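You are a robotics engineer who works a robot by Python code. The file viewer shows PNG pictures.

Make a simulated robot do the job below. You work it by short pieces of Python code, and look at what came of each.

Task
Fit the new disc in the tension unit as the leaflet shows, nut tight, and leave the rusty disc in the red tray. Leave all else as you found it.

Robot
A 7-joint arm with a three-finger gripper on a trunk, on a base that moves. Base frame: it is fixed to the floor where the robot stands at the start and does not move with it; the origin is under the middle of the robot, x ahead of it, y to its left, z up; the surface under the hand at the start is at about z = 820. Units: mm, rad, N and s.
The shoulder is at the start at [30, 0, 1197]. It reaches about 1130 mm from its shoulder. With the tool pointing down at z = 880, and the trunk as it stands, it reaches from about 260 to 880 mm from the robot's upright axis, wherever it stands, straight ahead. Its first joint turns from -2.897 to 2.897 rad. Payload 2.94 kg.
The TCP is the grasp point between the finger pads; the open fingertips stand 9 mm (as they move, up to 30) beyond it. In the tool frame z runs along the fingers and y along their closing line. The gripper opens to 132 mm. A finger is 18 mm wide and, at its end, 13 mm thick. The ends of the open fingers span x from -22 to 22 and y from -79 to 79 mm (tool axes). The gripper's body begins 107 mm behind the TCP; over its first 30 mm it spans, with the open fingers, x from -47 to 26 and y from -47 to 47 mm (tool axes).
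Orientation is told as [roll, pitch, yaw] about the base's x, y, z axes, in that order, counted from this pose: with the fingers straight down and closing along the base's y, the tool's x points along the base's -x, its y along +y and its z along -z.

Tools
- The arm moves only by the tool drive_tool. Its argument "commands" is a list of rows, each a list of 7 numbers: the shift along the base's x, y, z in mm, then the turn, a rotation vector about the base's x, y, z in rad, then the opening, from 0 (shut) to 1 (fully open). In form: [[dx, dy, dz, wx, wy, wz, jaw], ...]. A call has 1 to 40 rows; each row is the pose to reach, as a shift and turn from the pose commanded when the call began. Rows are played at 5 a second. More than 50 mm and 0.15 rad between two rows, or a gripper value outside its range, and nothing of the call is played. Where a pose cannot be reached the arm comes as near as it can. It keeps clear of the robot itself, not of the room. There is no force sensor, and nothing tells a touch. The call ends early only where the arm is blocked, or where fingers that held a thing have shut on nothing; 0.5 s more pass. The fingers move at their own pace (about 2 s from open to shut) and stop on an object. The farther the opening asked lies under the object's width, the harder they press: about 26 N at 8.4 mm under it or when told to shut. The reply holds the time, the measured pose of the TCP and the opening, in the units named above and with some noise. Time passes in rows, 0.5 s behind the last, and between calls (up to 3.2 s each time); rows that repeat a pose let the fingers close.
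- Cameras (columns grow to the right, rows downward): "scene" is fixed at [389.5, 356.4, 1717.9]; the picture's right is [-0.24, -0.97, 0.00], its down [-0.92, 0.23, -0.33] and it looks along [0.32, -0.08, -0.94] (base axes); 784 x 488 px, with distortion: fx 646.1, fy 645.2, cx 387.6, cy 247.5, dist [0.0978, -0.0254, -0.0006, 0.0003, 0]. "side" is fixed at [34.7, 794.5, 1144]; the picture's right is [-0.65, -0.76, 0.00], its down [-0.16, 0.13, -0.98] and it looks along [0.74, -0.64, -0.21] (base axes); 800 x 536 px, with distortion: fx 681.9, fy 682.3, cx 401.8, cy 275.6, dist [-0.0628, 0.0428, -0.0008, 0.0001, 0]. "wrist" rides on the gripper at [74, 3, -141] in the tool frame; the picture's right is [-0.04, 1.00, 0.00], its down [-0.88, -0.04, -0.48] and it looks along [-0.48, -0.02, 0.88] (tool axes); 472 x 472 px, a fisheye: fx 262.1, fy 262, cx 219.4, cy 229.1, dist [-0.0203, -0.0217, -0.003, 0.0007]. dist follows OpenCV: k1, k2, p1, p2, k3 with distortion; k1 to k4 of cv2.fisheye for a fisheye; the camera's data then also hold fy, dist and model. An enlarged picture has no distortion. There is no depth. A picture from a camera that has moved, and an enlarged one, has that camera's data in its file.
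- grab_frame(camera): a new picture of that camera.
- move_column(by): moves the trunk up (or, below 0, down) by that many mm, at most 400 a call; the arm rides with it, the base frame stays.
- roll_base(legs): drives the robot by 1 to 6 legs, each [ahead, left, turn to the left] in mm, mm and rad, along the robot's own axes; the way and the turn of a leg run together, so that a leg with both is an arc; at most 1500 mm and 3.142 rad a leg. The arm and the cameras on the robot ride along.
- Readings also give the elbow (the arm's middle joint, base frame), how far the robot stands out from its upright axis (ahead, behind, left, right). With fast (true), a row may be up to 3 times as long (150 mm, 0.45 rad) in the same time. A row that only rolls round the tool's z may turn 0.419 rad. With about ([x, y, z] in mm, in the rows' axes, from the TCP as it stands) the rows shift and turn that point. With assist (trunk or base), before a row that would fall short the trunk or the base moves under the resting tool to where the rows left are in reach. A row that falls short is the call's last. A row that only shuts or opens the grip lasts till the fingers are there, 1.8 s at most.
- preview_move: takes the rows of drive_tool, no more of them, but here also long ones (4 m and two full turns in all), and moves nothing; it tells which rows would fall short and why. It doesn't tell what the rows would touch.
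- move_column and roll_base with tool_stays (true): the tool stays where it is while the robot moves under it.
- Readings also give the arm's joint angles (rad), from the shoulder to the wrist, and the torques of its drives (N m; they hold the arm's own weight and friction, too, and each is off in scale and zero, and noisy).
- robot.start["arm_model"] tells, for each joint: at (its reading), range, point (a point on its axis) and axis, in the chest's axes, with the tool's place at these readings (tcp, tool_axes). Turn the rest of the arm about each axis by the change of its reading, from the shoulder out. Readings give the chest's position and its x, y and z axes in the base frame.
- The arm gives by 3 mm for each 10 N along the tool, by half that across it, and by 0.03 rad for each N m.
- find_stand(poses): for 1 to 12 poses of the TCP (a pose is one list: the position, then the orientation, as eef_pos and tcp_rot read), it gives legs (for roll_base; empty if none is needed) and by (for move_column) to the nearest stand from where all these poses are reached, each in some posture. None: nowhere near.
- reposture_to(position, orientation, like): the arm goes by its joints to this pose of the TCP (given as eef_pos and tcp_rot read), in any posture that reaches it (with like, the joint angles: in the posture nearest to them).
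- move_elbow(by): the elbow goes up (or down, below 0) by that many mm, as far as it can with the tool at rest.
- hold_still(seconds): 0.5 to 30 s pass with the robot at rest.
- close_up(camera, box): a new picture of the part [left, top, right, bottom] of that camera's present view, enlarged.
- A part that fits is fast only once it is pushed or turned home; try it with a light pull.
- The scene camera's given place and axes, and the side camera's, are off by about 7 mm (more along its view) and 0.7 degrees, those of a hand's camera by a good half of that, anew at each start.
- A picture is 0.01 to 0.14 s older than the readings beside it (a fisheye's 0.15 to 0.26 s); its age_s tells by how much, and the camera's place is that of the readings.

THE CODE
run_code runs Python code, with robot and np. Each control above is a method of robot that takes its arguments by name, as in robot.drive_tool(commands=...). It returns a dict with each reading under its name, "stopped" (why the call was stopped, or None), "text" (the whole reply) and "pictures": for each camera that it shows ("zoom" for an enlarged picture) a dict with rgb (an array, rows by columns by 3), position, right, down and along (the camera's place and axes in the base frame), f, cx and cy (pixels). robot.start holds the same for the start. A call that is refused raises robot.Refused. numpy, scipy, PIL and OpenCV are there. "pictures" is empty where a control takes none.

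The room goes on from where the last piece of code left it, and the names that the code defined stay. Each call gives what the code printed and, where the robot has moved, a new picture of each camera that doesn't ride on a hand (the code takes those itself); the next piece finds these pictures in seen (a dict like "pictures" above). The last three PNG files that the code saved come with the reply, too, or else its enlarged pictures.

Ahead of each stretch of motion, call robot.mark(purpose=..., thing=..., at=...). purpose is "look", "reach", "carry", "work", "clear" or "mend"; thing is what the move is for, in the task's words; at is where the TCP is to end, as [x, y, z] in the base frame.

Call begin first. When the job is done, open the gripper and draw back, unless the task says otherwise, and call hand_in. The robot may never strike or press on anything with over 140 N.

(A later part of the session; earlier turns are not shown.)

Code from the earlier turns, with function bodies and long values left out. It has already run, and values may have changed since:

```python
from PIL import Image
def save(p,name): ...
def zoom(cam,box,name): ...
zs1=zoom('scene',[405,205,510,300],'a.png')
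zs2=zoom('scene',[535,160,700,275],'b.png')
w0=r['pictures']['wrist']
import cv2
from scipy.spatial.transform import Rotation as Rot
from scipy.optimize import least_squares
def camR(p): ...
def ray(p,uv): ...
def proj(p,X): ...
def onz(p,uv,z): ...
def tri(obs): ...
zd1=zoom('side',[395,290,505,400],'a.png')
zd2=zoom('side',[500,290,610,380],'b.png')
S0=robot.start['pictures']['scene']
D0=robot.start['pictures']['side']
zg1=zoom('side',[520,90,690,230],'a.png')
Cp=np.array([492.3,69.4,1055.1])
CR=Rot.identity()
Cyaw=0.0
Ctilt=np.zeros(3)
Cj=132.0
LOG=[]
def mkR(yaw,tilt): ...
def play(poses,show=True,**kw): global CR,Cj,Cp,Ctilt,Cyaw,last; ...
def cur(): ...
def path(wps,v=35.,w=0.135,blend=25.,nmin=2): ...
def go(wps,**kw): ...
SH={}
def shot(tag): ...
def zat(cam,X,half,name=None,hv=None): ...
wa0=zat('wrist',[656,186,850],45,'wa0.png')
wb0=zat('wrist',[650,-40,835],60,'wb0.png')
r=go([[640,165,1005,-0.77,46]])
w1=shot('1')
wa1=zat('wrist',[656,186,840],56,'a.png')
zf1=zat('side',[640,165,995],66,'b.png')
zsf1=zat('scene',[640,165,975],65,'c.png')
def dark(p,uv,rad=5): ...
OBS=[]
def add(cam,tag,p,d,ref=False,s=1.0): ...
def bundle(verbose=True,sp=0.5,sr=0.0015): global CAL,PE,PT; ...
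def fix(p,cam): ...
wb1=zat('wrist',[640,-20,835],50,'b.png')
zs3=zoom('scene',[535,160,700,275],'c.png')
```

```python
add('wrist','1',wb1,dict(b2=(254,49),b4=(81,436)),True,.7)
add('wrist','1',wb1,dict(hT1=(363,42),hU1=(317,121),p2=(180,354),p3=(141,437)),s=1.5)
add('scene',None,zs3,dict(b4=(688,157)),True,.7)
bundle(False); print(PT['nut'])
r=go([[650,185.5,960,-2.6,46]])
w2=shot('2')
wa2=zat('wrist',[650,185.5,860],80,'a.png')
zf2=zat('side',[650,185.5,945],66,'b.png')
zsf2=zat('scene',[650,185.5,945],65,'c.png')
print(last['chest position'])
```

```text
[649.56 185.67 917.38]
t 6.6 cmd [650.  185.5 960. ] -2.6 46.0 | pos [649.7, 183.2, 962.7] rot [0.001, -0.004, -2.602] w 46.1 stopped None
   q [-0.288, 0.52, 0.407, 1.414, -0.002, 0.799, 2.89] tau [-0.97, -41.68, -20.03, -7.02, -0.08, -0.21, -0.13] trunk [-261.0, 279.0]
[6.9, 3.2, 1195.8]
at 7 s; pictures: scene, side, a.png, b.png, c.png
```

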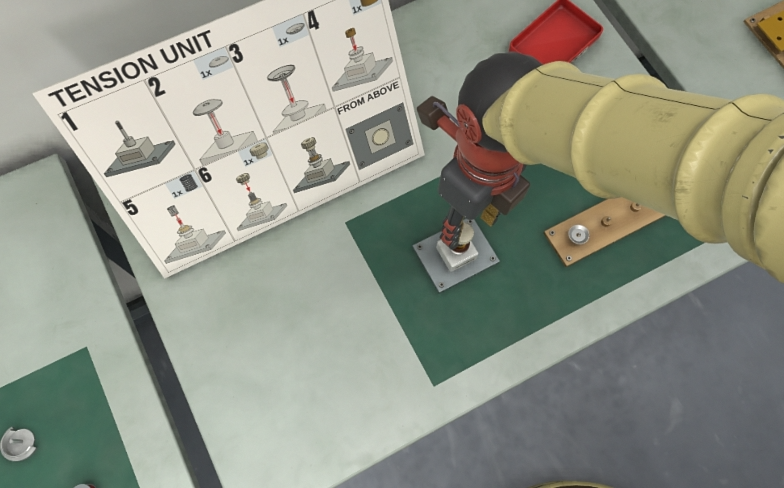

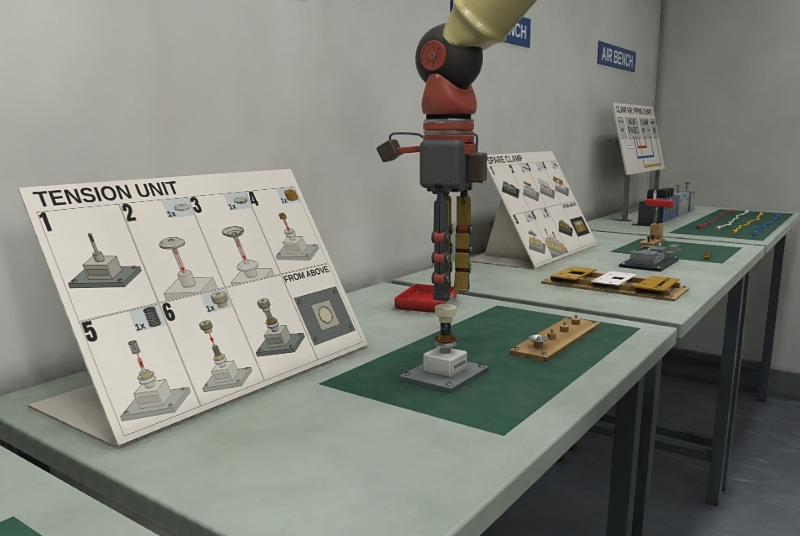

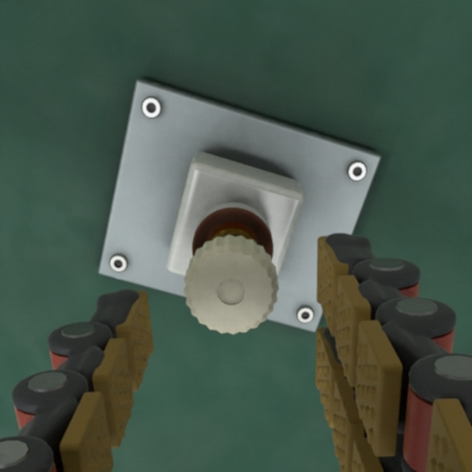

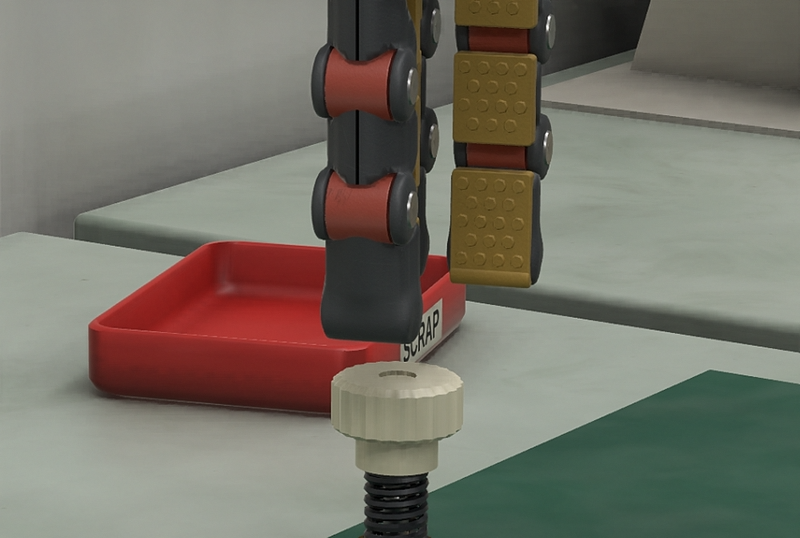

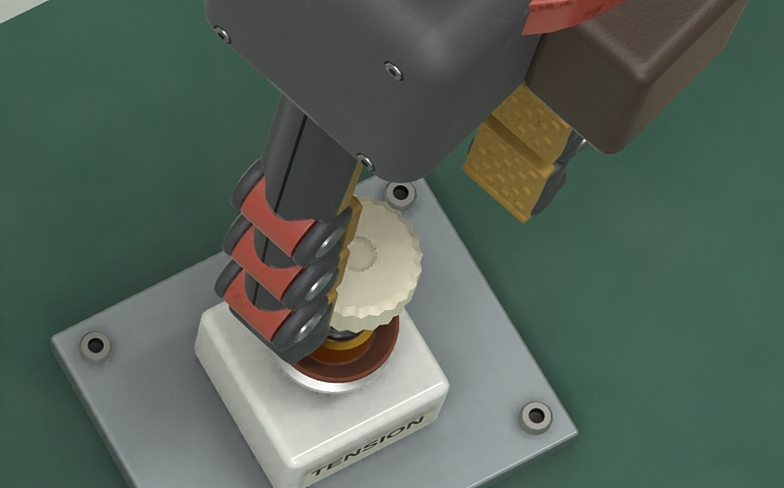

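```python
add('wrist','2',wa2,dict(u1=(151,107),u4=(357,171),u2=(119,263),u3=(305,315)),True,.5)
add('wrist','2',wa2,dict(nut=(231,291)))
bundle()
R0=np.diag([-1.,1,-1])
def toolR(rot): return Rot.from_euler('xyz',rot).as_matrix()@R0
def intool(X,rd): return toolR(rd[1]).T@(np.array(X)-rd[0])
for n in ['hA1','hB1','hT1','hU1']: print(n,intool(PT[n],SH['1']['read']))
for a,b in [((412,209),(308,328)),((413,85),(318,286))]:
    X,e=tri([(fix(zf2,'side'),a),(fix(zsf2,'scene'),b)]); print(intool(X,SH['2']['read']),e)
print('nut',intool(PT['nut'],SH['2']['read']))
for t in '12': print(intool(SH[t]['w']['position'],SH[t]['read']))
save(w2,'a.png')
wb2=zat('wrist',[640,-20,835],60,'b.png')
```

```text
rms 0.959416943753854 max 3.4003274195954094
scene [-2.19  1.14  7.04  7.49 -7.31 -5.16]
side [-2.53  2.31 -2.35  4.47 -2.03 -0.91]
wrist [ 2.35  3.99  0.31 -0.29 -2.18  1.39]
pose 1 [ 0.62 -0.44  0.64  0.67  1.   -3.48]
pose 2 [-0.06  0.73 -0.7  -0.27 -2.06  5.42]
pose start [-0.47 -0.13  0.07 -0.66  1.   -1.81]
b1 [646.89  42.   827.55] [0.5  0.53 2.83]
b2 [604.06  31.46 827.58] [0.5  0.55 2.83]
b3 [ 694.46 -156.2   827.56] [0.95 1.15 2.84]
b4 [ 651.58 -166.57  827.56] [0.93 1.2  2.83]
hA1 [ 650.83  206.19 1003.97] [0.49 0.53 2.59]
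hB1 [ 651.22  206.75 1029.97] [0.51 0.54 2.57]
hT1 [ 610.32  145.99 1003.97] [0.46 0.49 2.59]
hU1 [ 610.01  145.58 1030.16] [0.48 0.51 2.56]
nut [651.64 185.43 914.14] [0.42 0.45 2.68]
p0 [630.81  12.03 842.37] [0.68 0.8  2.83]
p1 [642.74 -37.03 842.01] [0.72 0.85 2.83]
p2 [654.57 -85.61 841.83] [0.8  0.99 2.84]
p3 [ 666.32 -134.18  841.95] [0.92 1.16 2.85]
u1 [673.14 233.6  827.48] [0.51 0.58 2.83]
u2 [610.57 218.65 827.55] [0.46 0.53 2.83]
u3 [630.2  136.84 827.62] [0.4  0.4  2.83]
u4 [692.32 151.46 827.63] [0.48 0.45 2.83]
hA1 [22.26 37.55  3.03]
hB1 [ 22.37  38.22 -22.97]
hT1 [  9.65 -33.9    3.03]
hU1 [  9.59 -34.42 -23.16]
[ -8.9  -36.57   3.29] [0.1, 0.1]
[ -8.87 -37.31 -22.93] [0.1, 0.1]
nut [ 3.   -0.97 48.55]
[  73.98    3.84 -141.5 ]
[  76.16    2.25 -139.6 ]
at 7 s; pictures: a.png, b.png
```

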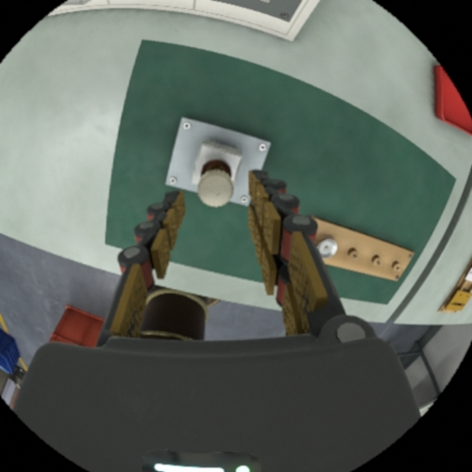

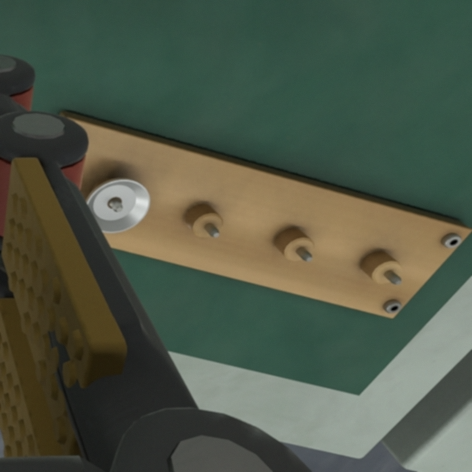

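```python
wa2b=zat('wrist',[650,185.5,860],80,'a.png')
for p in (wa2,wb2,wa2b): print(p['position'],np.array(p['right'])*1e3,np.array(p['along'])*1e3,p['f'],p['cx'],p['cy'],p['age_s'])
for p in (w1,wa1,wb1): print(p['position'],np.array(p['right'])*1e3,np.array(p['along'])*1e3)
for n,uv in dict(u1=(151,107),u4=(357,171),u2=(119,263),u3=(305,315)).items():
    a=dark(wa2,uv);b=dark(wa2b,uv); print(n,(a-[wa2['cx'],wa2['cy']])/wa2['f']*1e3,(b-[wa2b['cx'],wa2b['cy']])/wa2b['f']*1e3)
for p,rd in ((w0,(robot.start['eef_pos'],robot.start['tcp_rot'])),(w1,SH['1']['read']),(w2,SH['2']['read'])):
    print((camR(p)@toolR(rd[1])*1e3).ravel(), intool(p['position'],rd))
```

```text
[ 716.6  220.8 1102. ] [ 477.9 -878.4    1.3] [-419.  -229.3 -878.6] 674.2 240.3 390.8 0.24
[ 716.6  220.8 1102. ] [ 477.9 -878.4    1.3] [-419.  -229.3 -878.6] 690.5 -186.0 149.4 0.24
[ 716.6  220.8 1102. ] [ 477.9 -878.4    1.3] [-419.  -229.3 -878.6] 674.2 240.3 390.8 0.24
[ 590.2  217.8 1148.5] [725.3 688.4  -0.6] [ 326.9 -345.2 -879.8]
[ 590.2  217.8 1148.5] [725.3 688.4  -0.6] [ 326.9 -345.2 -879.8]
[ 590.2  217.8 1148.5] [725.3 688.4  -0.6] [ 326.9 -345.2 -879.8]
u1 [-133.57 -419.76] [-133.58 -419.78]
u4 [ 173.38 -325.12] [ 173.38 -325.11]
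u2 [-182.09 -188.52] [-182.1  -188.52]
u3 [  96.08 -111.87] [  96.08 -111.88]
[ -43.3   999.1    -0.34 -877.82  -38.18 -477.34 -476.88  -20.22  878.74] [  73.14    3.16 -141.53]
[ -44.48  998.99    0.6  -878.86  -38.73 -475.3  -474.93  -21.68  879.8 ] [  73.98    3.84 -141.5 ]
[ -41.32  999.13   -0.14 -879.73  -36.5  -474.12 -473.76  -19.44  880.48] [  76.16    2.25 -139.6 ]
at 7 s; pictures: a.png
```

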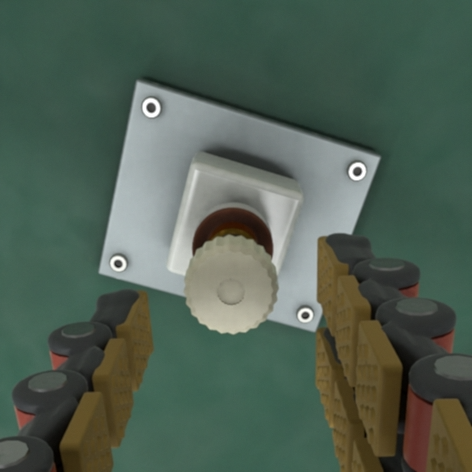

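```python
def settle(s=0.5):
    global last
    last=robot.hold_still(seconds=s); print('t',last['time'],last['eef_pos'],last['tcp_rot'],last['gripper_width'],last['joint angles'],last['joint torques']); return last
settle()
w2b=shot('2b')
wa2b=zat('wrist',[650,185.5,860],80,'a.png'); wb2b=zat('wrist',[640,-20,835],60,'b.png')
for p in (wa2,wa2b): print(p['position'],np.array(p['right'])*1e3,np.array(p['along'])*1e3,p['f'],p['cx'],p['cy'],p['age_s'])
for n,uv in dict(u1=(151,107),u4=(357,171),u2=(119,263),u3=(305,315)).items():
    a=dark(wa2,uv);b=dark(wa2b,uv); print(n,(a-[wa2['cx'],wa2['cy']])/wa2['f']*1e3,(b-[wa2b['cx'],wa2b['cy']])/wa2b['f']*1e3)
SH['start']['read']=(robot.start['eef_pos'],robot.start['tcp_rot'],132.3)
def mount():
    global MR
    M=np.mean([camR(s['w'])@toolR(s['read'][1]) for s in SH.values()],0); U,_,V=np.linalg.svd(M); MR=U@V
    return np.mean([intool(s['w']['position'],s['read']) for s in SH.values()],0)
print(mount()); MP=np.array([74,3,-141.])
def tcp_of(p):
    Rt=camR(p).T@MR; return np.array(p['position'])-Rt@MP,Rt
for t,s in SH.items():
    P,Rt=tcp_of(s['w']); print(t,P,P-s['cmd'][:3],Rot.from_matrix(Rt@R0).as_euler('zyx')*1e3)
```

```text
t 7.1 [649.7, 183.1, 962.8] [0.001, -0.004, -2.6] 46.1 [-0.288, 0.518, 0.407, 1.414, -0.002, 0.799, 2.889] [-0.98, -41.14, -19.79, -6.6, 0.03, -0.25, -0.22]
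[ 716.6  220.8 1102. ] [ 477.9 -878.4    1.3] [-419.  -229.3 -878.6] 674.2 240.3 390.8 0.24
[ 716.3  220.8 1102.2] [ 479.7 -877.4    1.4] [-418.  -230.  -878.9] 674.2 240.3 390.8 0.251
u1 [-133.57 -419.76] [-137.62 -415.48]
u4 [ 173.38 -325.12] [ 172.01 -328.25]
u2 [-182.09 -188.52] [-180.59 -184.06]
u3 [  96.08 -111.87] [  99.13 -113.35]
[  74.8     2.85 -140.58]
start [ 493.51   69.55 1055.81] [1.21 0.15 0.71] [-0.68 -1.55 -0.76]
1 [ 641.26  164.09 1007.52] [ 1.26 -0.91  2.52] [-768.86    0.29   -0.69]
2 [651.35 184.92 961.21] [ 1.35 -0.58  1.21] [-2600.76     1.88    -2.48]
2b [651.21 184.81 961.36] [ 1.21 -0.69  1.36] [-2598.69     1.3     -2.29]
at 7 s; pictures: scene, side, a.png, b.png
```

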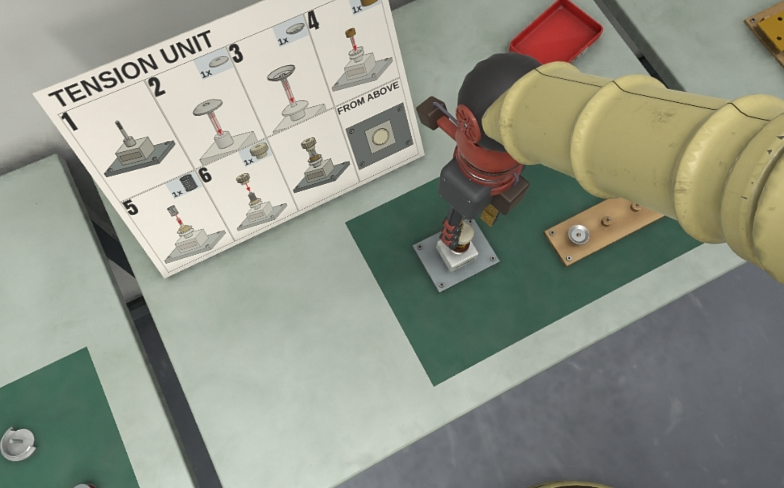

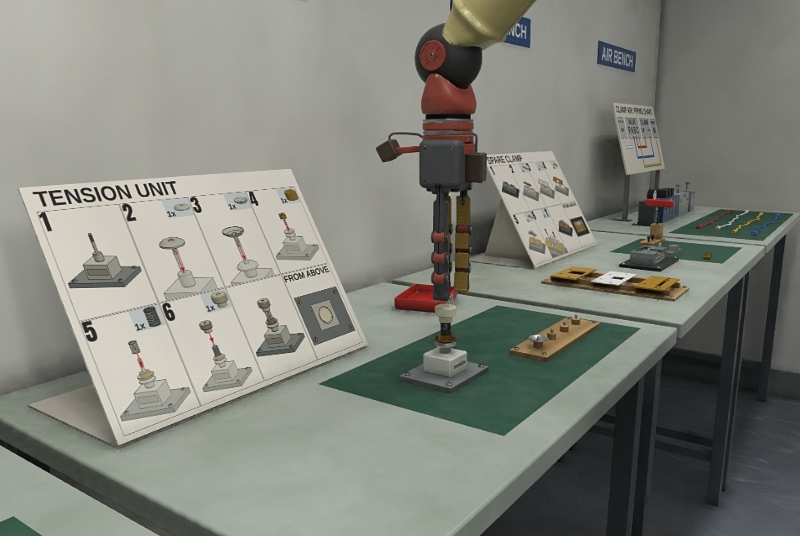

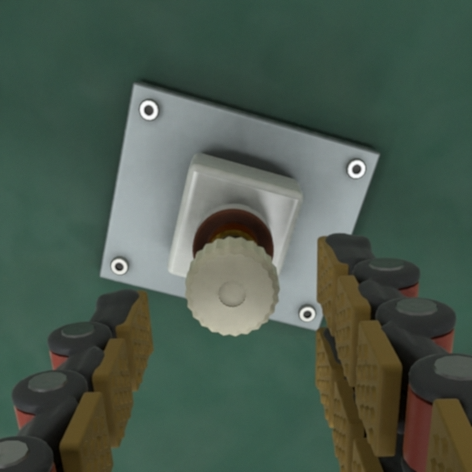

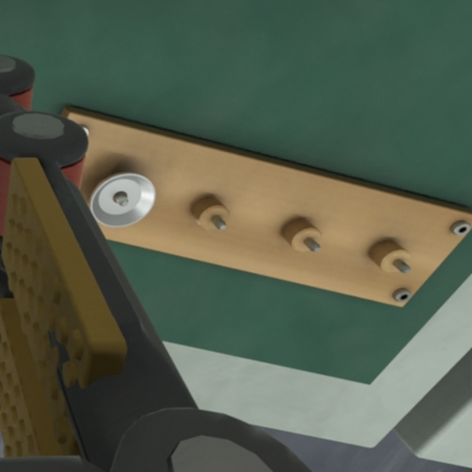

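```python
zf2=zat('side',[650,185.5,955],66,'a.png')
zsf2=zat('scene',[650,185.5,945],65,'b.png')
wf2=zat('wrist',[651,185,952],80,'c.png')
```

```text
at 7 s; pictures: a.png, b.png, c.png
```

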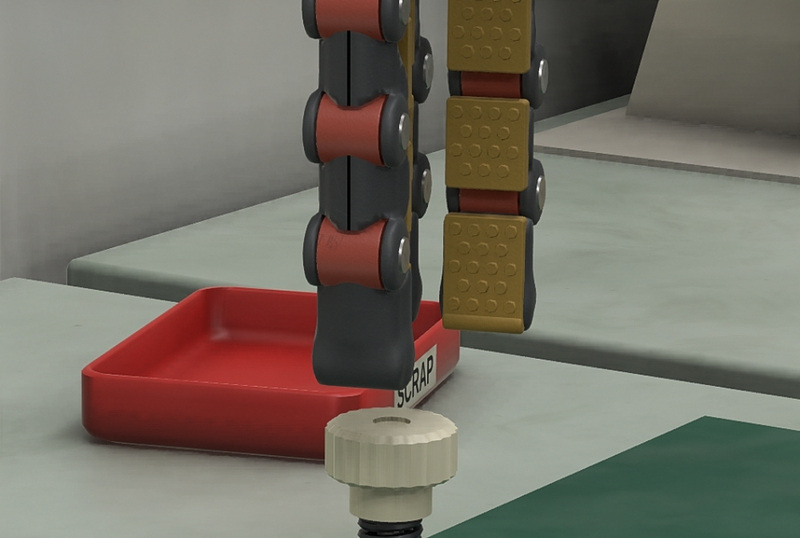

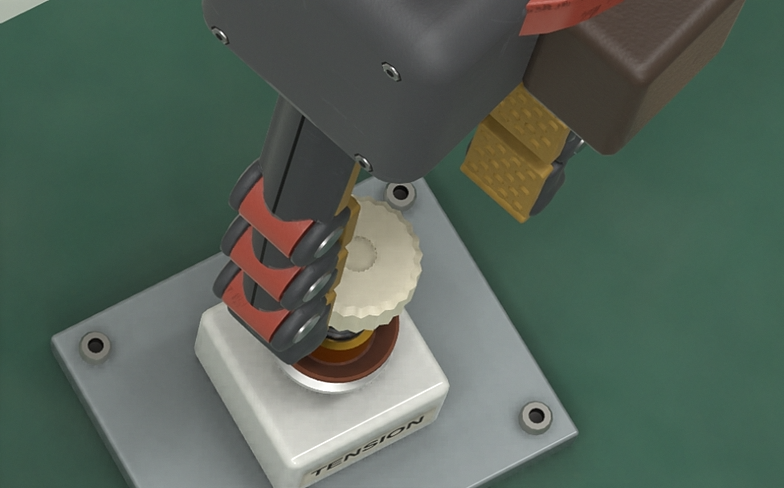

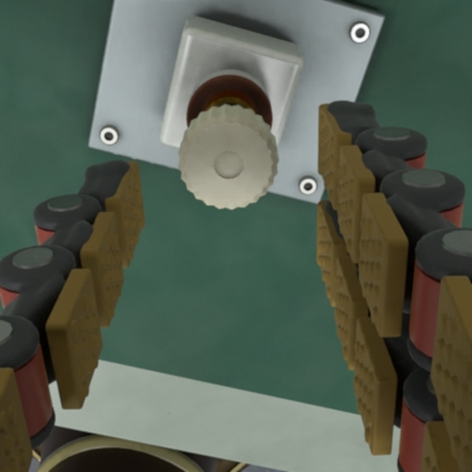

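```python
OBS=[o for o in OBS if o[3][0]!='h' and o[1]!='2']
add('wrist','2b',wa2b,dict(u1=(149,110),u4=(356,169),u2=(119,266),u3=(307,314)),True,.5)
add('wrist','2b',wa2b,dict(nut=(232,293)))
add('wrist','2b',wb2b,dict(b3=(461,228),b4=(402,296)),True,1)
add('wrist','2b',wb2b,dict(p1=(223,226),p2=(316,248),p3=(407,269)),s=2)
# hubs: (cam,tag,pic,finger(0 thumb,+1,-1),side(+1,-1),level,uv,sigma)
HUB=[('side','2b',zf2,0,-1,0,(405,254)),('side','2b',zf2,0,-1,1,(405,130)),('side','2b',zf2,-1,-1,0,(542,193)),('side','2b',zf2,-1,-1,1,(544,76)),('side','2b',zf2,1,-1,0,(427,186)),('side','2b',zf2,1,-1,1,(428,69)),
('scene','2b',zsf2,0,-1,0,(305,329)),('scene','2b',zsf2,0,-1,1,(315,287)),
('wrist','2b',wf2,0,1,0,(63,203)),('wrist','2b',wf2,0,1,1,(31,258)),('wrist','2b',wf2,1,1,0,(393,134)),('wrist','2b',wf2,1,1,1,(424,179)),
('side','start',zg1,1,1,0,(321,391)),('side','start',zg1,1,1,1,(324,301)),('side','start',zg1,0,1,0,(562,360)),('side','start',zg1,0,1,1,(569,281))]
LOOSE={'1'}
def bundle(verbose=True):
    global CAL,PT,PE,HP,DM
    names=sorted({o[3] for o in OBS}); tags=sorted({o[1] for o in OBS if o[1]}); ht=sorted({h[1] for h in HUB})
    X0=[tri([(o[2],o[4]) for o in OBS if o[3]==n])[0] for n in names]
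    n0=18+6*len(tags); n1=n0+3*len(names)
    x0=np.r_[np.zeros(n0),np.ravel(X0),np.zeros(6),10,13,np.tile([36,3,36,-23],len(ht))]
    ci={'scene':0,'side':6,'wrist':12}
    def pr(x,cam,tag,p,X):
        c=camR(p)@(X-p['position'])
        if tag:
            e=x[18+6*tags.index(tag):][:6]; c0=np.array([0,-2.,159.]); c=Rot.from_rotvec(e[3:]).apply(c-c0)+c0-e[:3]
        e=x[ci[cam]:][:6]; c=Rot.from_rotvec(e[3:]).apply(c-e[:3])
        return np.array([p['cx'],p['cy']])+p['f']*c[:2]/c[2]
    def res(x):
        out=[]
        for cam,tag,p,n,uv,s in OBS: out+=list((pr(x,cam,tag,p,x[n0+3*names.index(n):][:3])-uv)/s)
        dm=x[n1:n1+6]; hx,fx=x[n1+6:n1+8]
        for cam,tag,p,f,sd,lv,uv in HUB:
            y,z=x[n1+8+4*ht.index(tag)+2*lv:][:2]; P,Rt=tcp_of(SH[tag]['w'])
            X=P+Rt@(Rot.from_rotvec(dm[3:]).apply(np.array([f*fx+sd*hx,y if f else -y,z])-MP-dm[:3])+MP)
            out+=list((pr(x,cam,None,p,X)-uv)/1.2)
        out+=list(x[0:6]/[4,4,7,.008,.008,.008])+list(x[6:12]/[4,4,7,.008,.008,.008])+list(x[12:18]/[2.5,2.5,4,.005,.005,.005])+list(dm/[.3,.3,.3,.0015,.0015,.0015])
        for i,t in enumerate(tags): out+=list(x[18+6*i:][:6]/([2,2,2,.01,.01,.01] if t in LOOSE else [.15,.15,.15,.0005,.0005,.0005]))
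        z=[x[n0+3*names.index(n)+2] for n in names if n[0] in 'ub' and len(n)==2]
        out+=list((np.array(z)-np.mean(z))/0.1)
        return np.array(out)
    so=least_squares(res,x0,x_scale='jac'); x=so.x; sd=np.sqrt(np.diag(np.linalg.inv(so.jac.T@so.jac)))
    CAL={k:x[i:i+6] for k,i in ci.items()}; PT={n:x[n0+3*i:][:3] for i,n in enumerate(names)}; PE={t:x[18+6*i:][:6] for i,t in enumerate(tags)}; DM=x[n1:n1+6]; HP=x[n1+6:]
    if verbose:
        m=2*len(OBS); print('rms',np.sqrt(np.mean(so.fun[:m]**2)),'max',np.abs(so.fun[:m]).max(),'hub',so.fun[m:m+2*len(HUB)])
        for k in CAL: print(k,CAL[k]*[1,1,1,1e3,1e3,1e3])
        for k in PE: print('pose',k,PE[k]*[1,1,1,1e3,1e3,1e3])
        print('DM',DM*[1,1,1,1e3,1e3,1e3],'HP',HP)
        for i,n in enumerate(names): print(n,PT[n],sd[n0+3*i:][:3])
def true_tcp(p=None):
    p=p or robot.grab_frame(camera='wrist')['pictures']['wrist']
    P,Rt=tcp_of(p); D=Rot.from_rotvec(DM[3:]).as_matrix()
    return P+Rt@(D@(-MP-DM[:3])+MP),Rt@D
bundle()
for t,s in SH.items():
    P,Rt=true_tcp(s['w']); print(t,P,P-s['cmd'][:3],Rot.from_matrix(Rt@R0).as_euler('zyx')*1e3)
```

```text
rms 0.7173964041645633 max 2.265644356304506 hub [-0.61  0.84 -0.16  0.45 -0.27 -0.59  0.08 -0.63  0.14 -0.29  0.79  0.49 -0.2  -0.33  0.67 -0.08  0.16  0.58  0.04  0.64 -0.27 -0.62  0.17 -0.38  0.01  0.12
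  0.11  0.08 -0.02 -0.14  0.13 -0.08]
scene [ 0.64  0.06  0.04  9.29 -2.33 -3.46]
side [-1.27  4.93 -8.83  3.09  0.43 -2.65]
wrist [ 1.62  3.07 -0.6  -0.63 -1.95 -0.62]
pose 1 [ 2.94 -1.32  2.85  5.11  4.18  0.79]
pose 2b [ 0.02  0.04 -0.07  0.09 -0.1  -0.5 ]
pose start [-0.04 -0.04  0.06 -0.13  0.09  0.4 ]
DM [-0.02  0.21 -0.    0.75  0.    0.76] HP [ 10.26  13.12  36.16   3.63  36.68 -22.74  79.05 -17.81  79.93 -44.06]
b1 [647.57  41.62 825.05] [0.32 0.34 2.66]
b2 [604.43  31.05 825.05] [0.27 0.34 2.66]
b3 [ 695.83 -157.81  825.05] [0.63 0.89 2.67]
b4 [ 652.66 -168.35  825.07] [0.62 0.93 2.66]
nut [651.96 186.15 912.51] [0.28 0.3  2.59]
p0 [631.54  11.22 839.82] [0.53 0.65 2.67]
p1 [643.82 -38.33 839.34] [0.5  0.65 2.67]
p2 [655.69 -87.05 839.19] [0.55 0.77 2.68]
p3 [ 667.64 -136.    839.3 ] [0.64 0.92 2.69]
u1 [673.46 234.77 825.09] [0.35 0.4  2.67]
u2 [610.63 219.4  825.1 ] [0.26 0.34 2.66]
u3 [630.75 137.09 825.08] [0.21 0.2  2.66]
u4 [693.31 152.19 825.09] [0.35 0.27 2.67]
start [ 493.49   69.19 1055.82] [ 1.19 -0.21  0.72] [-1.45 -1.54 -1.51]
1 [ 640.99  163.84 1007.52] [ 0.99 -1.16  2.52] [-769.63    0.81   -1.22]
2 [651.18 185.25 961.21] [ 1.18 -0.25  1.21] [-2601.52     2.26    -1.83]
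2b [651.04 185.14 961.36] [ 1.04 -0.36  1.36] [-2599.45     1.69    -1.64]
at 7 s; pictures: none, as the robot has not moved
```

```python
import inspect
ZFIX=2.7
# shift the common height so that the fingertips are 30 mm beyond the TCP
for cam,p in (('scene',S0),('side',D0),('wrist',w2b)): CAL[cam][:3]+=camR(p)@np.array([0,0,ZFIX])
for n in PT: PT[n]=PT[n]+[0,0,ZFIX]
U=np.array([652.0,186.0])
def crop(p,box,k):
    q=dict(p); im=np.asarray(p['rgb']).astype(np.uint8)[box[1]:box[3],box[0]:box[2]]
    q['rgb']=cv2.resize(im,None,fx=k,fy=k,interpolation=cv2.INTER_CUBIC); q['f']=p['f']*k; q['cx']=(p['cx']-box[0]+.5)*k-.5; q['cy']=(p['cy']-box[1]+.5)*k-.5; return q
def around(p,X,hw,hh,k):
    u=proj(p,X); H,W=p['rgb'].shape[:2]
    return crop(p,[max(0,int(u[0]-hw)),max(0,int(u[1]-hh)),min(W,int(u[0]+hw)),min(H,int(u[1]+hh))],k)
def rings(p,L,name,n=48):
    im=np.ascontiguousarray(np.asarray(p['rgb']).astype(np.uint8)).copy(); a=np.linspace(0,2*np.pi,n,endpoint=False)
    for it in L:
        c,r=it[:2]; col=it[2] if len(it)>2 else (255,0,255); Rm=it[3] if len(it)>3 else np.eye(3)
        for u in proj(p,np.array(c)+r*np.c_[np.cos(a),np.sin(a),0*a]@Rm.T):
            cv2.circle(im,(int(round(u[0]*16)),int(round(u[1]*16))),12,col,-1,cv2.LINE_AA,4)
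    Image.fromarray(im).save(name)
def onplane(p,uv,xy):
    """point where the pixel's ray meets the upright plane through xy facing the camera -> (lateral right, z)"""
    o,d=ray(p,uv); n=np.r_[np.array(xy[:2])-o[:2],0]; n/=np.linalg.norm(n); X=o+d*((np.r_[xy[:2],0]-o)@n)/(d@n)
    return np.array([(X[:2]-xy[:2])@[n[1],-n[0]],X[2]])
def ruler(p,xy,z0,z1,name,lat=20):
    im=np.ascontiguousarray(np.asarray(p['rgb']).astype(np.uint8)).copy(); n=np.array(xy[:2])-p['position'][:2]; n/=np.linalg.norm(n); t=np.array([n[1],-n[0]])
    for z in range(z0,z1+1):
        for sg in (-1,1):
            a=proj(p,np.r_[xy[:2]+sg*t*lat,z]);b=proj(p,np.r_[xy[:2]+sg*t*(lat+(2 if z%5==0 else 1)),z])
            cv2.line(im,tuple(np.round(a).astype(int)),tuple(np.round(b).astype(int)),(255,255,0),1)
        c=proj(p,np.r_[xy[:2],z]); cv2.circle(im,tuple(np.round(c).astype(int)),1,(255,0,255),-1)
        if z%5==0: cv2.putText(im,str(z),(int(b[0]+3),int(b[1]+4)),0,.4,(255,255,0),1)
    Image.fromarray(im).save(name)
zu0=zat('side',[652,186,885],66); q=around(fix(zu0,'side'),[652,186,885],140,170,2.5); ruler(q,U,850,920,'a.png'); qu0=q
zp0=zat('side',PT['p1'],66); q2=around(fix(zp0,'side'),PT['p0']+[0,-15,-6],130,80,3.5); ruler(q2,PT['p0'],825,848,'b.png',16)
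```

```text
at 7 s; pictures: a.png, b.png
```

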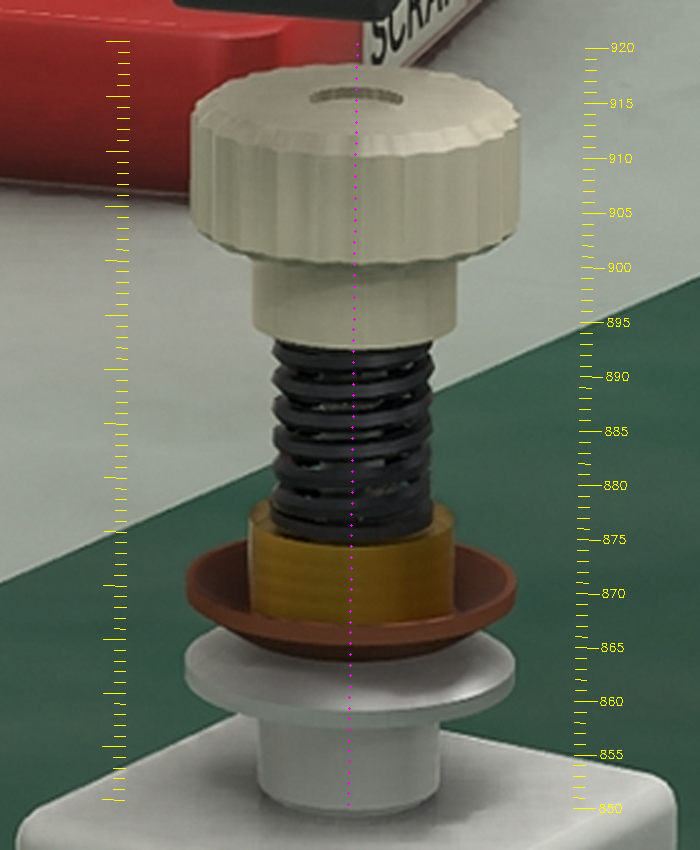

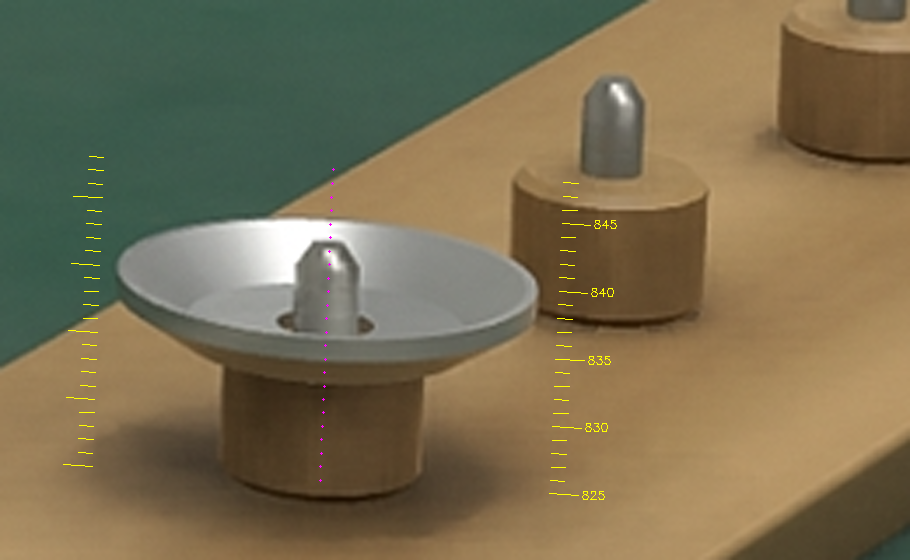

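```python
def grip(w,n=1): 
    p=cur(); p[4]=w; return play([p]*n)
def where():
    P,Rt=true_tcp(); e=Rot.from_matrix(Rt@R0).as_euler('zyx'); tip=P+Rt@[0,0,30]
    print('true',P,'off',P-Cp,'yaw %.4f'%e[0],'tilt',Rt[:2,2]*1e3,'tip',tip); return P,Rt
robot.mark(purpose='reach',thing='nut',at=[652,186,930])
ps=path([[650.9,186.3,928.8,-2.6,38]],v=15)
g=ps[-1].copy(); g[4]=20
r=play(ps+[g]); where()
wn=zat('wrist',[652,186,910],45,'a.png')
q=around(fix(zat('side',[652,186,905],66),'side'),[652,186,905],200,170,2.2); ruler(q,U,870,930,'b.png',30)
zat('scene',[652,186,915],65,'c.png');
```

```text
t 9.8 cmd [650.9 186.3 928.8] -2.6 20.0 | pos [650.9, 184.7, 929.6] rot [-0.004, -0.004, -2.598] w 27.1 stopped None
   q [-0.288, 0.56, 0.426, 1.4, 0.005, 0.756, 2.882] tau [-0.3, -41.89, -20.8, -7.16, -0.45, -0.77, -0.04] trunk [-261.0, 279.0]
true [650.72 186.48 930.79] off [-0.18  0.18  1.99] yaw -2.5997 tilt [-4.58  2.8 ] tip [650.58 186.56 900.79]
at 10 s; pictures: scene, side, a.png, b.png, c.png
```

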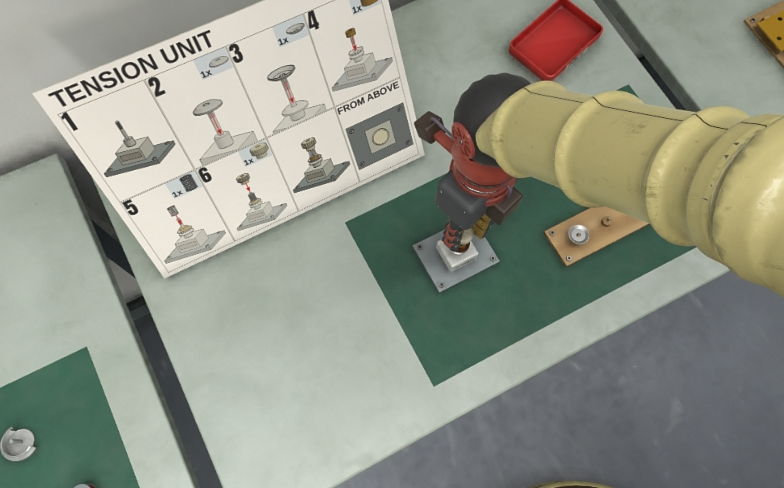

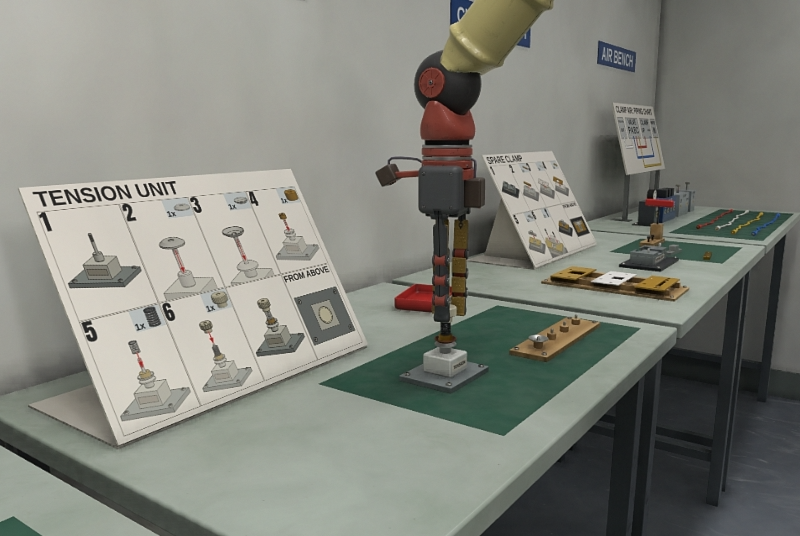

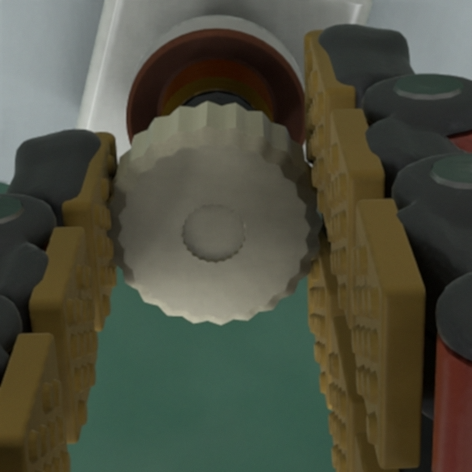

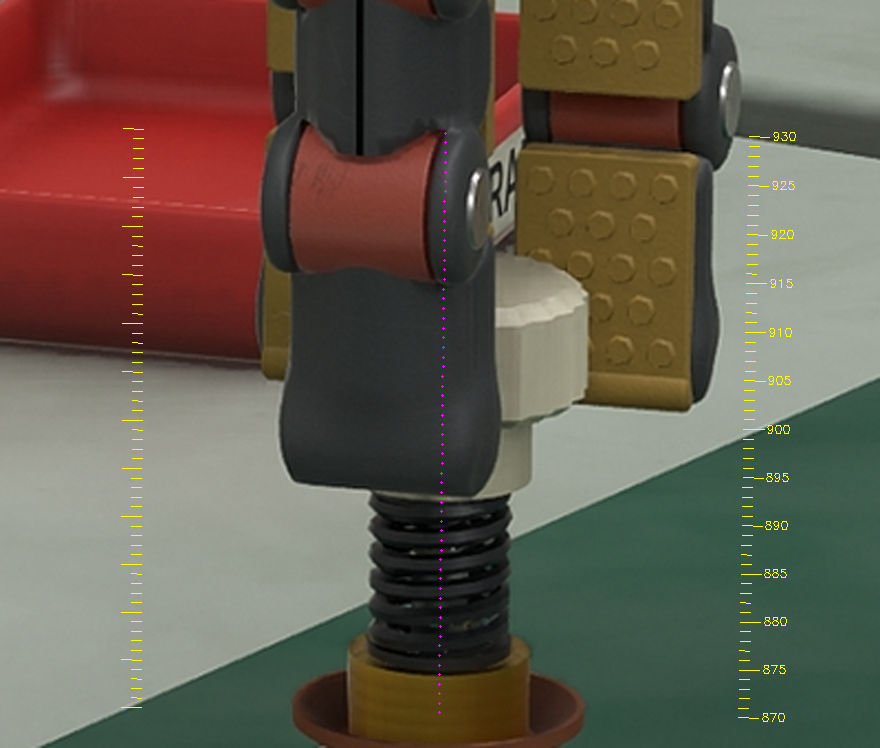

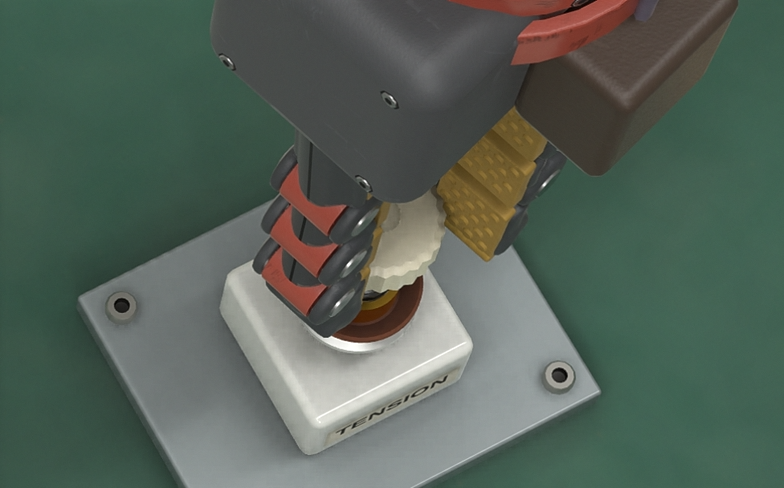

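```python
robot.mark(purpose='work',thing='nut',at=[652,186,932])
try:
    r=go([[650.9,186.3,930.8,3.15,20]],w=0.32)
except robot.Refused as e:
    print('refused',e)
where()
wn=zat('wrist',[652,186,910],45,'a.png')
q=around(fix(zat('side',[652,186,905],66),'side'),[652,186,895],200,170,2.2); ruler(q,U,865,925,'b.png',30)
```

```text
t 14.4 cmd [650.9 186.3 930.8] 3.15 20.0 | pos [650.6, 185.7, 932.2] rot [0.004, -0.002, -3.13] w 27.1 stopped None
   q [-0.29, 0.543, 0.452, 1.386, -0.003, 0.757, -2.857] tau [-1.2, -45.02, -21.57, -7.59, 0.12, -0.34, -0.16] trunk [-261.0, 279.0]
true [651.05 185.74 932.06] off [ 0.15 -0.56  1.26] yaw -3.1345 tilt [-2.44 -1.68] tip [650.98 185.69 902.06]
at 14 s; pictures: scene, side, a.png, b.png
```

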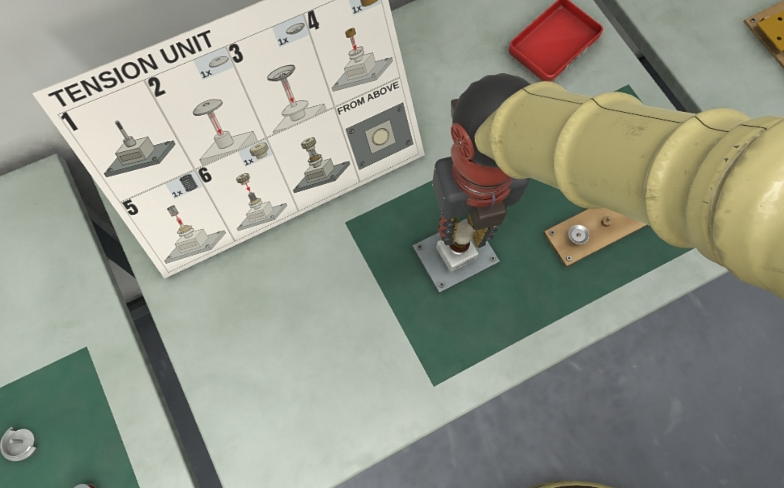

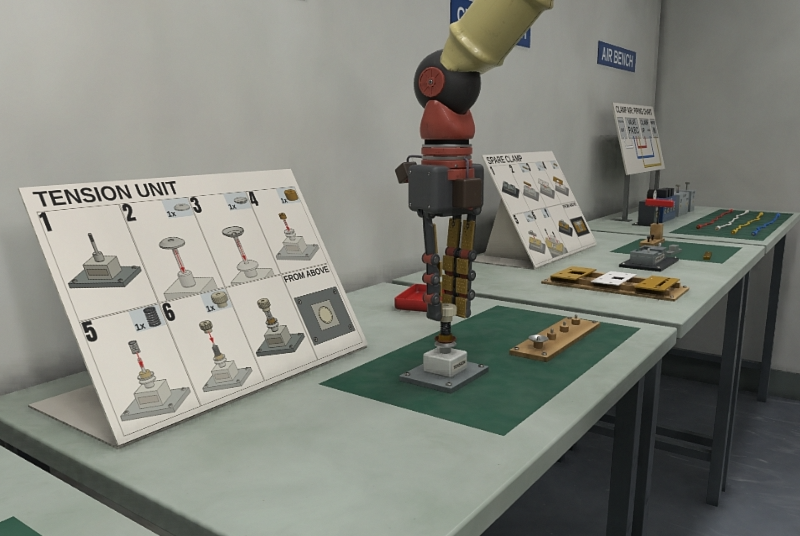

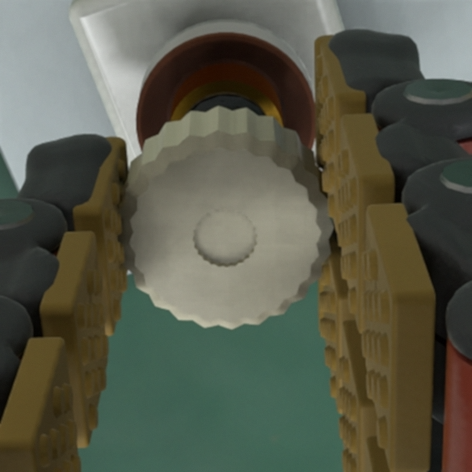

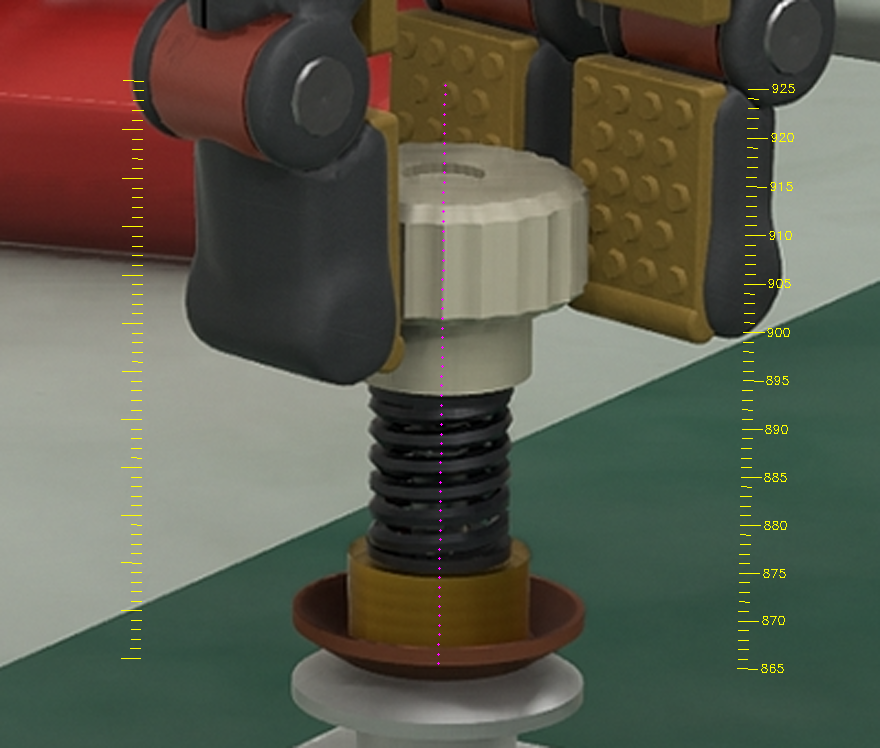

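```python
zu1=zat('side',[652,186,885],66)
def strip(ps,name,X=[652,186,895],hw=75,hh=130,k=3):
    Image.fromarray(np.hstack([around(fix(p,'side'),X,hw,hh,k)['rgb'] for p in ps])).save(name)
strip([zu0,zu1],'a.png')
from scipy.ndimage import map_coordinates
def prof(p,xy,z0,z1,lat=(-1,4),r=0):
    p=fix(p,'side'); n=np.array(xy[:2])-p['position'][:2]; n/=np.linalg.norm(n); t=np.array([n[1],-n[0]]); zs=np.arange(z0,z1,0.05); g=np.asarray(p['rgb']).astype(float).mean(2); out=[]
    for l in np.linspace(*lat,9):
        d=np.sqrt(max(r*r-l*l,0)); u=proj(p,np.c_[np.tile(xy[:2]+l*t-d*n,(len(zs),1)),zs]); out.append(map_coordinates(g,[u[:,1],u[:,0]],order=1))
    return zs,np.mean(out,0)
def nutz(p,z0=890,z1=902,lat=(-1,4)):
    zs,v=prof(p,U,z0,z1,lat,9); d=np.convolve(np.gradient(v),np.ones(9),'same'); return zs[np.argmax(d)]
print(nutz(zu0),nutz(zu1))
```

```text
894.7999999999956 895.6999999999948
at 14 s; pictures: a.png
```

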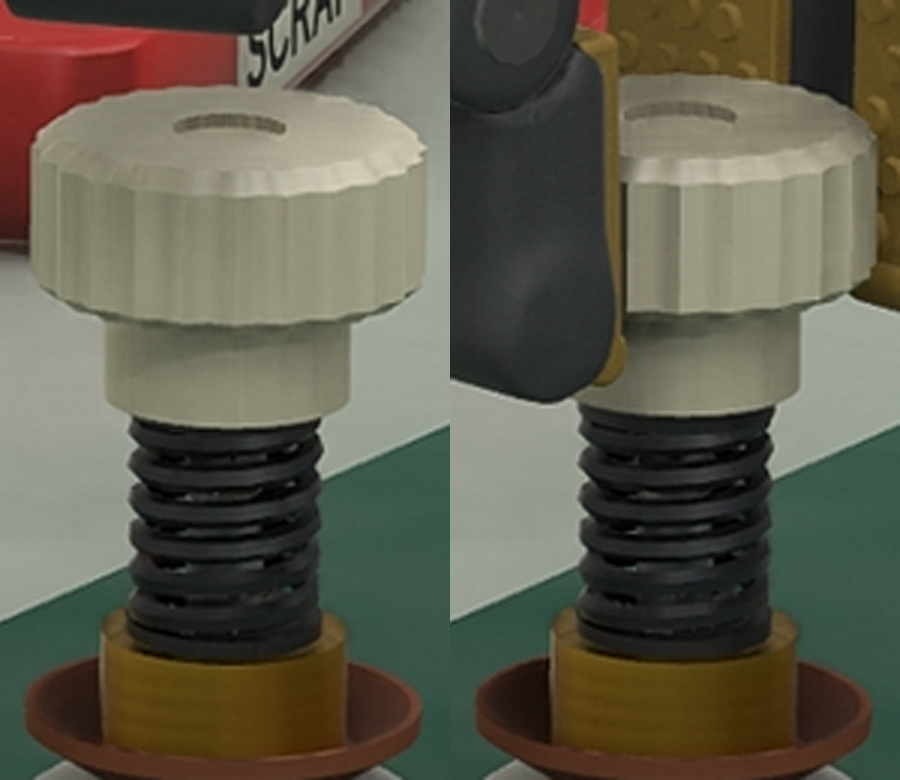

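```python
NX,NY=651.0,186.3
def rewind(yaw,z,wopen=38,wshut=20):
    global Cj
    o=cur(); o[4]=wopen; Cj=wopen
    ps=path([[NX,NY,z,yaw,wopen]],w=0.40); g=ps[-1].copy(); g[4]=wshut
    return play([o]+ps+[g])
robot.mark(purpose='work',thing='nut',at=[652,186,933])
rewind(-2.6,929.7); where()
print(nutz(zat('side',[652,186,885],66),lat=(5,6.5)))
r=go([[NX,NY,932.2,3.15,20]],w=0.36); where()
zu2=zat('side',[652,186,885],66); print(nutz(zu2)); strip([zu1,zu2],'a.png')
```

```text
t 20.3 cmd [651.  186.3 929.7] -2.6 20.0 | pos [650.7, 185.8, 932.5] rot [0.0, -0.001, -2.597] w 27.1 stopped None
   q [-0.288, 0.552, 0.438, 1.393, 0.0, 0.756, 2.885] tau [0.44, -41.82, -20.37, -6.7, -0.82, -0.46, -0.08] trunk [-261.0, 279.0]
true [650.32 186.7  932.21] off [-0.68  0.4   2.51] yaw -2.5995 tilt [-2.48 -1.23] tip [650.25 186.66 902.21]
895.6499999999949
t 24.5 cmd [651.  186.3 932.2] 3.15 20.0 | pos [651.5, 185.9, 932.5] rot [0.001, 0.0, -3.133] w 27.1 stopped None
   q [-0.288, 0.538, 0.459, 1.382, 0.003, 0.757, -2.864] tau [0.33, -44.22, -22.51, -8.55, -0.89, -0.24, -0.06] trunk [-261.0, 279.0]
true [650.77 185.95 933.27] off [-0.23 -0.35  1.07] yaw -3.1345 tilt [-0.87  3.34] tip [650.75 186.05 903.27]
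896.649999999994
at 24 s; pictures: scene, side, a.png
```

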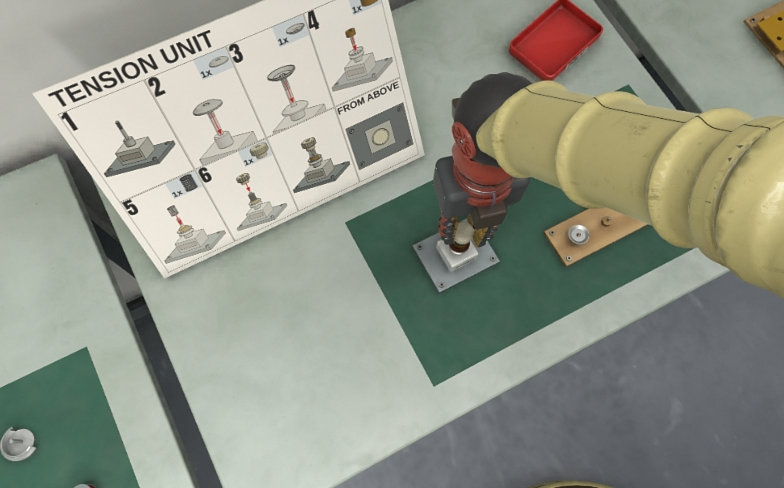

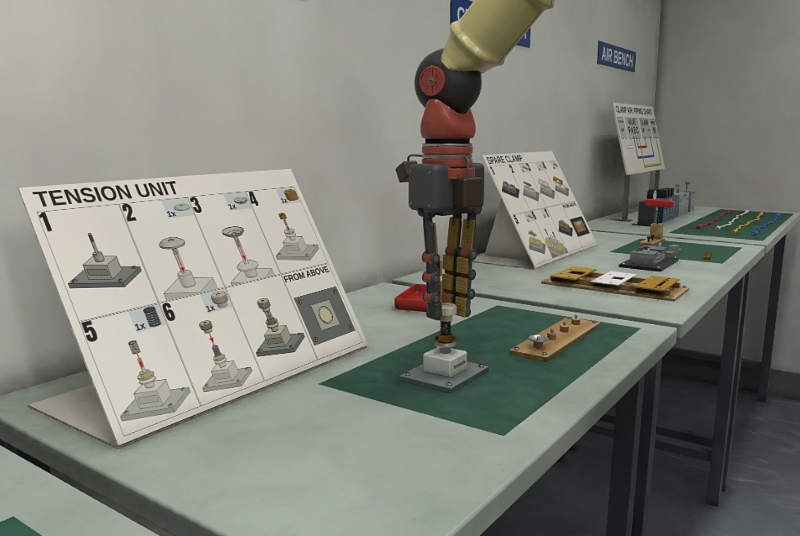

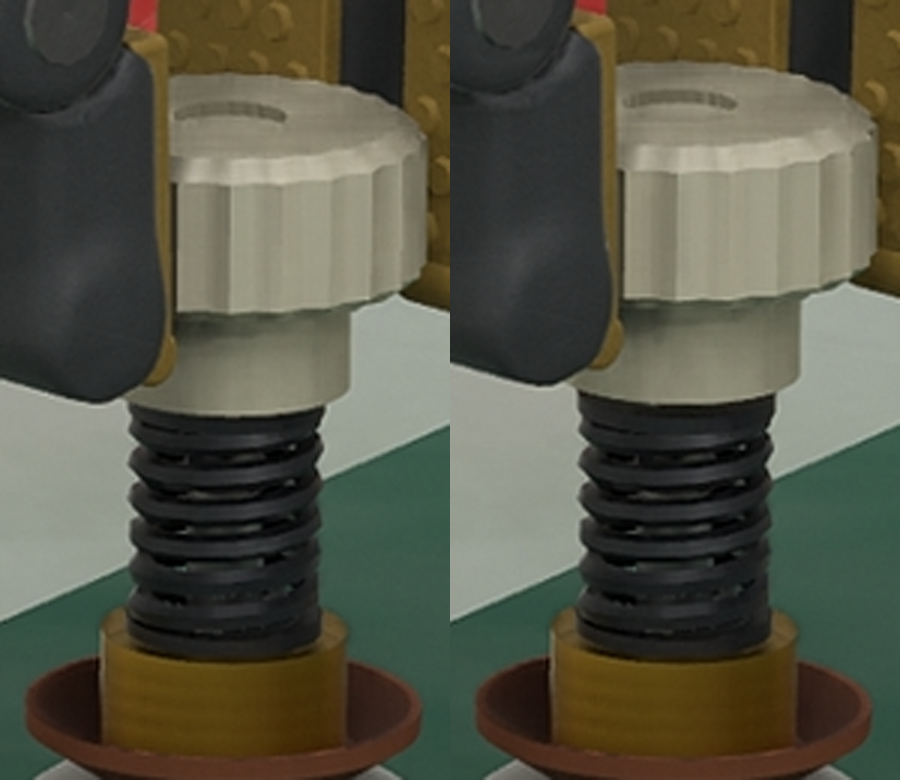

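```python
r=play([[NX,NY,934.2,3.15,20]]); where()
zu3=zat('side',[652,186,885],66); print(nutz(zu3)); strip([zu2,zu3],'a.png')
```

```text
t 24.8 cmd [651.  186.3 934.2] 3.15 20.0 | pos [651.5, 185.9, 932.5] rot [-0.001, 0.0, -3.133] w 27.1 stopped None
   q [-0.288, 0.534, 0.459, 1.384, 0.003, 0.756, -2.866] tau [0.22, -47.38, -22.75, -7.9, -0.56, 0.38, -0.25] trunk [-261.0, 279.0]
true [650.77 185.92 933.27] off [-0.23 -0.38 -0.93] yaw -3.1337 tilt [-0.82  3.49] tip [650.75 186.02 903.27]
896.649999999994
at 25 s; pictures: scene, side, a.png
```

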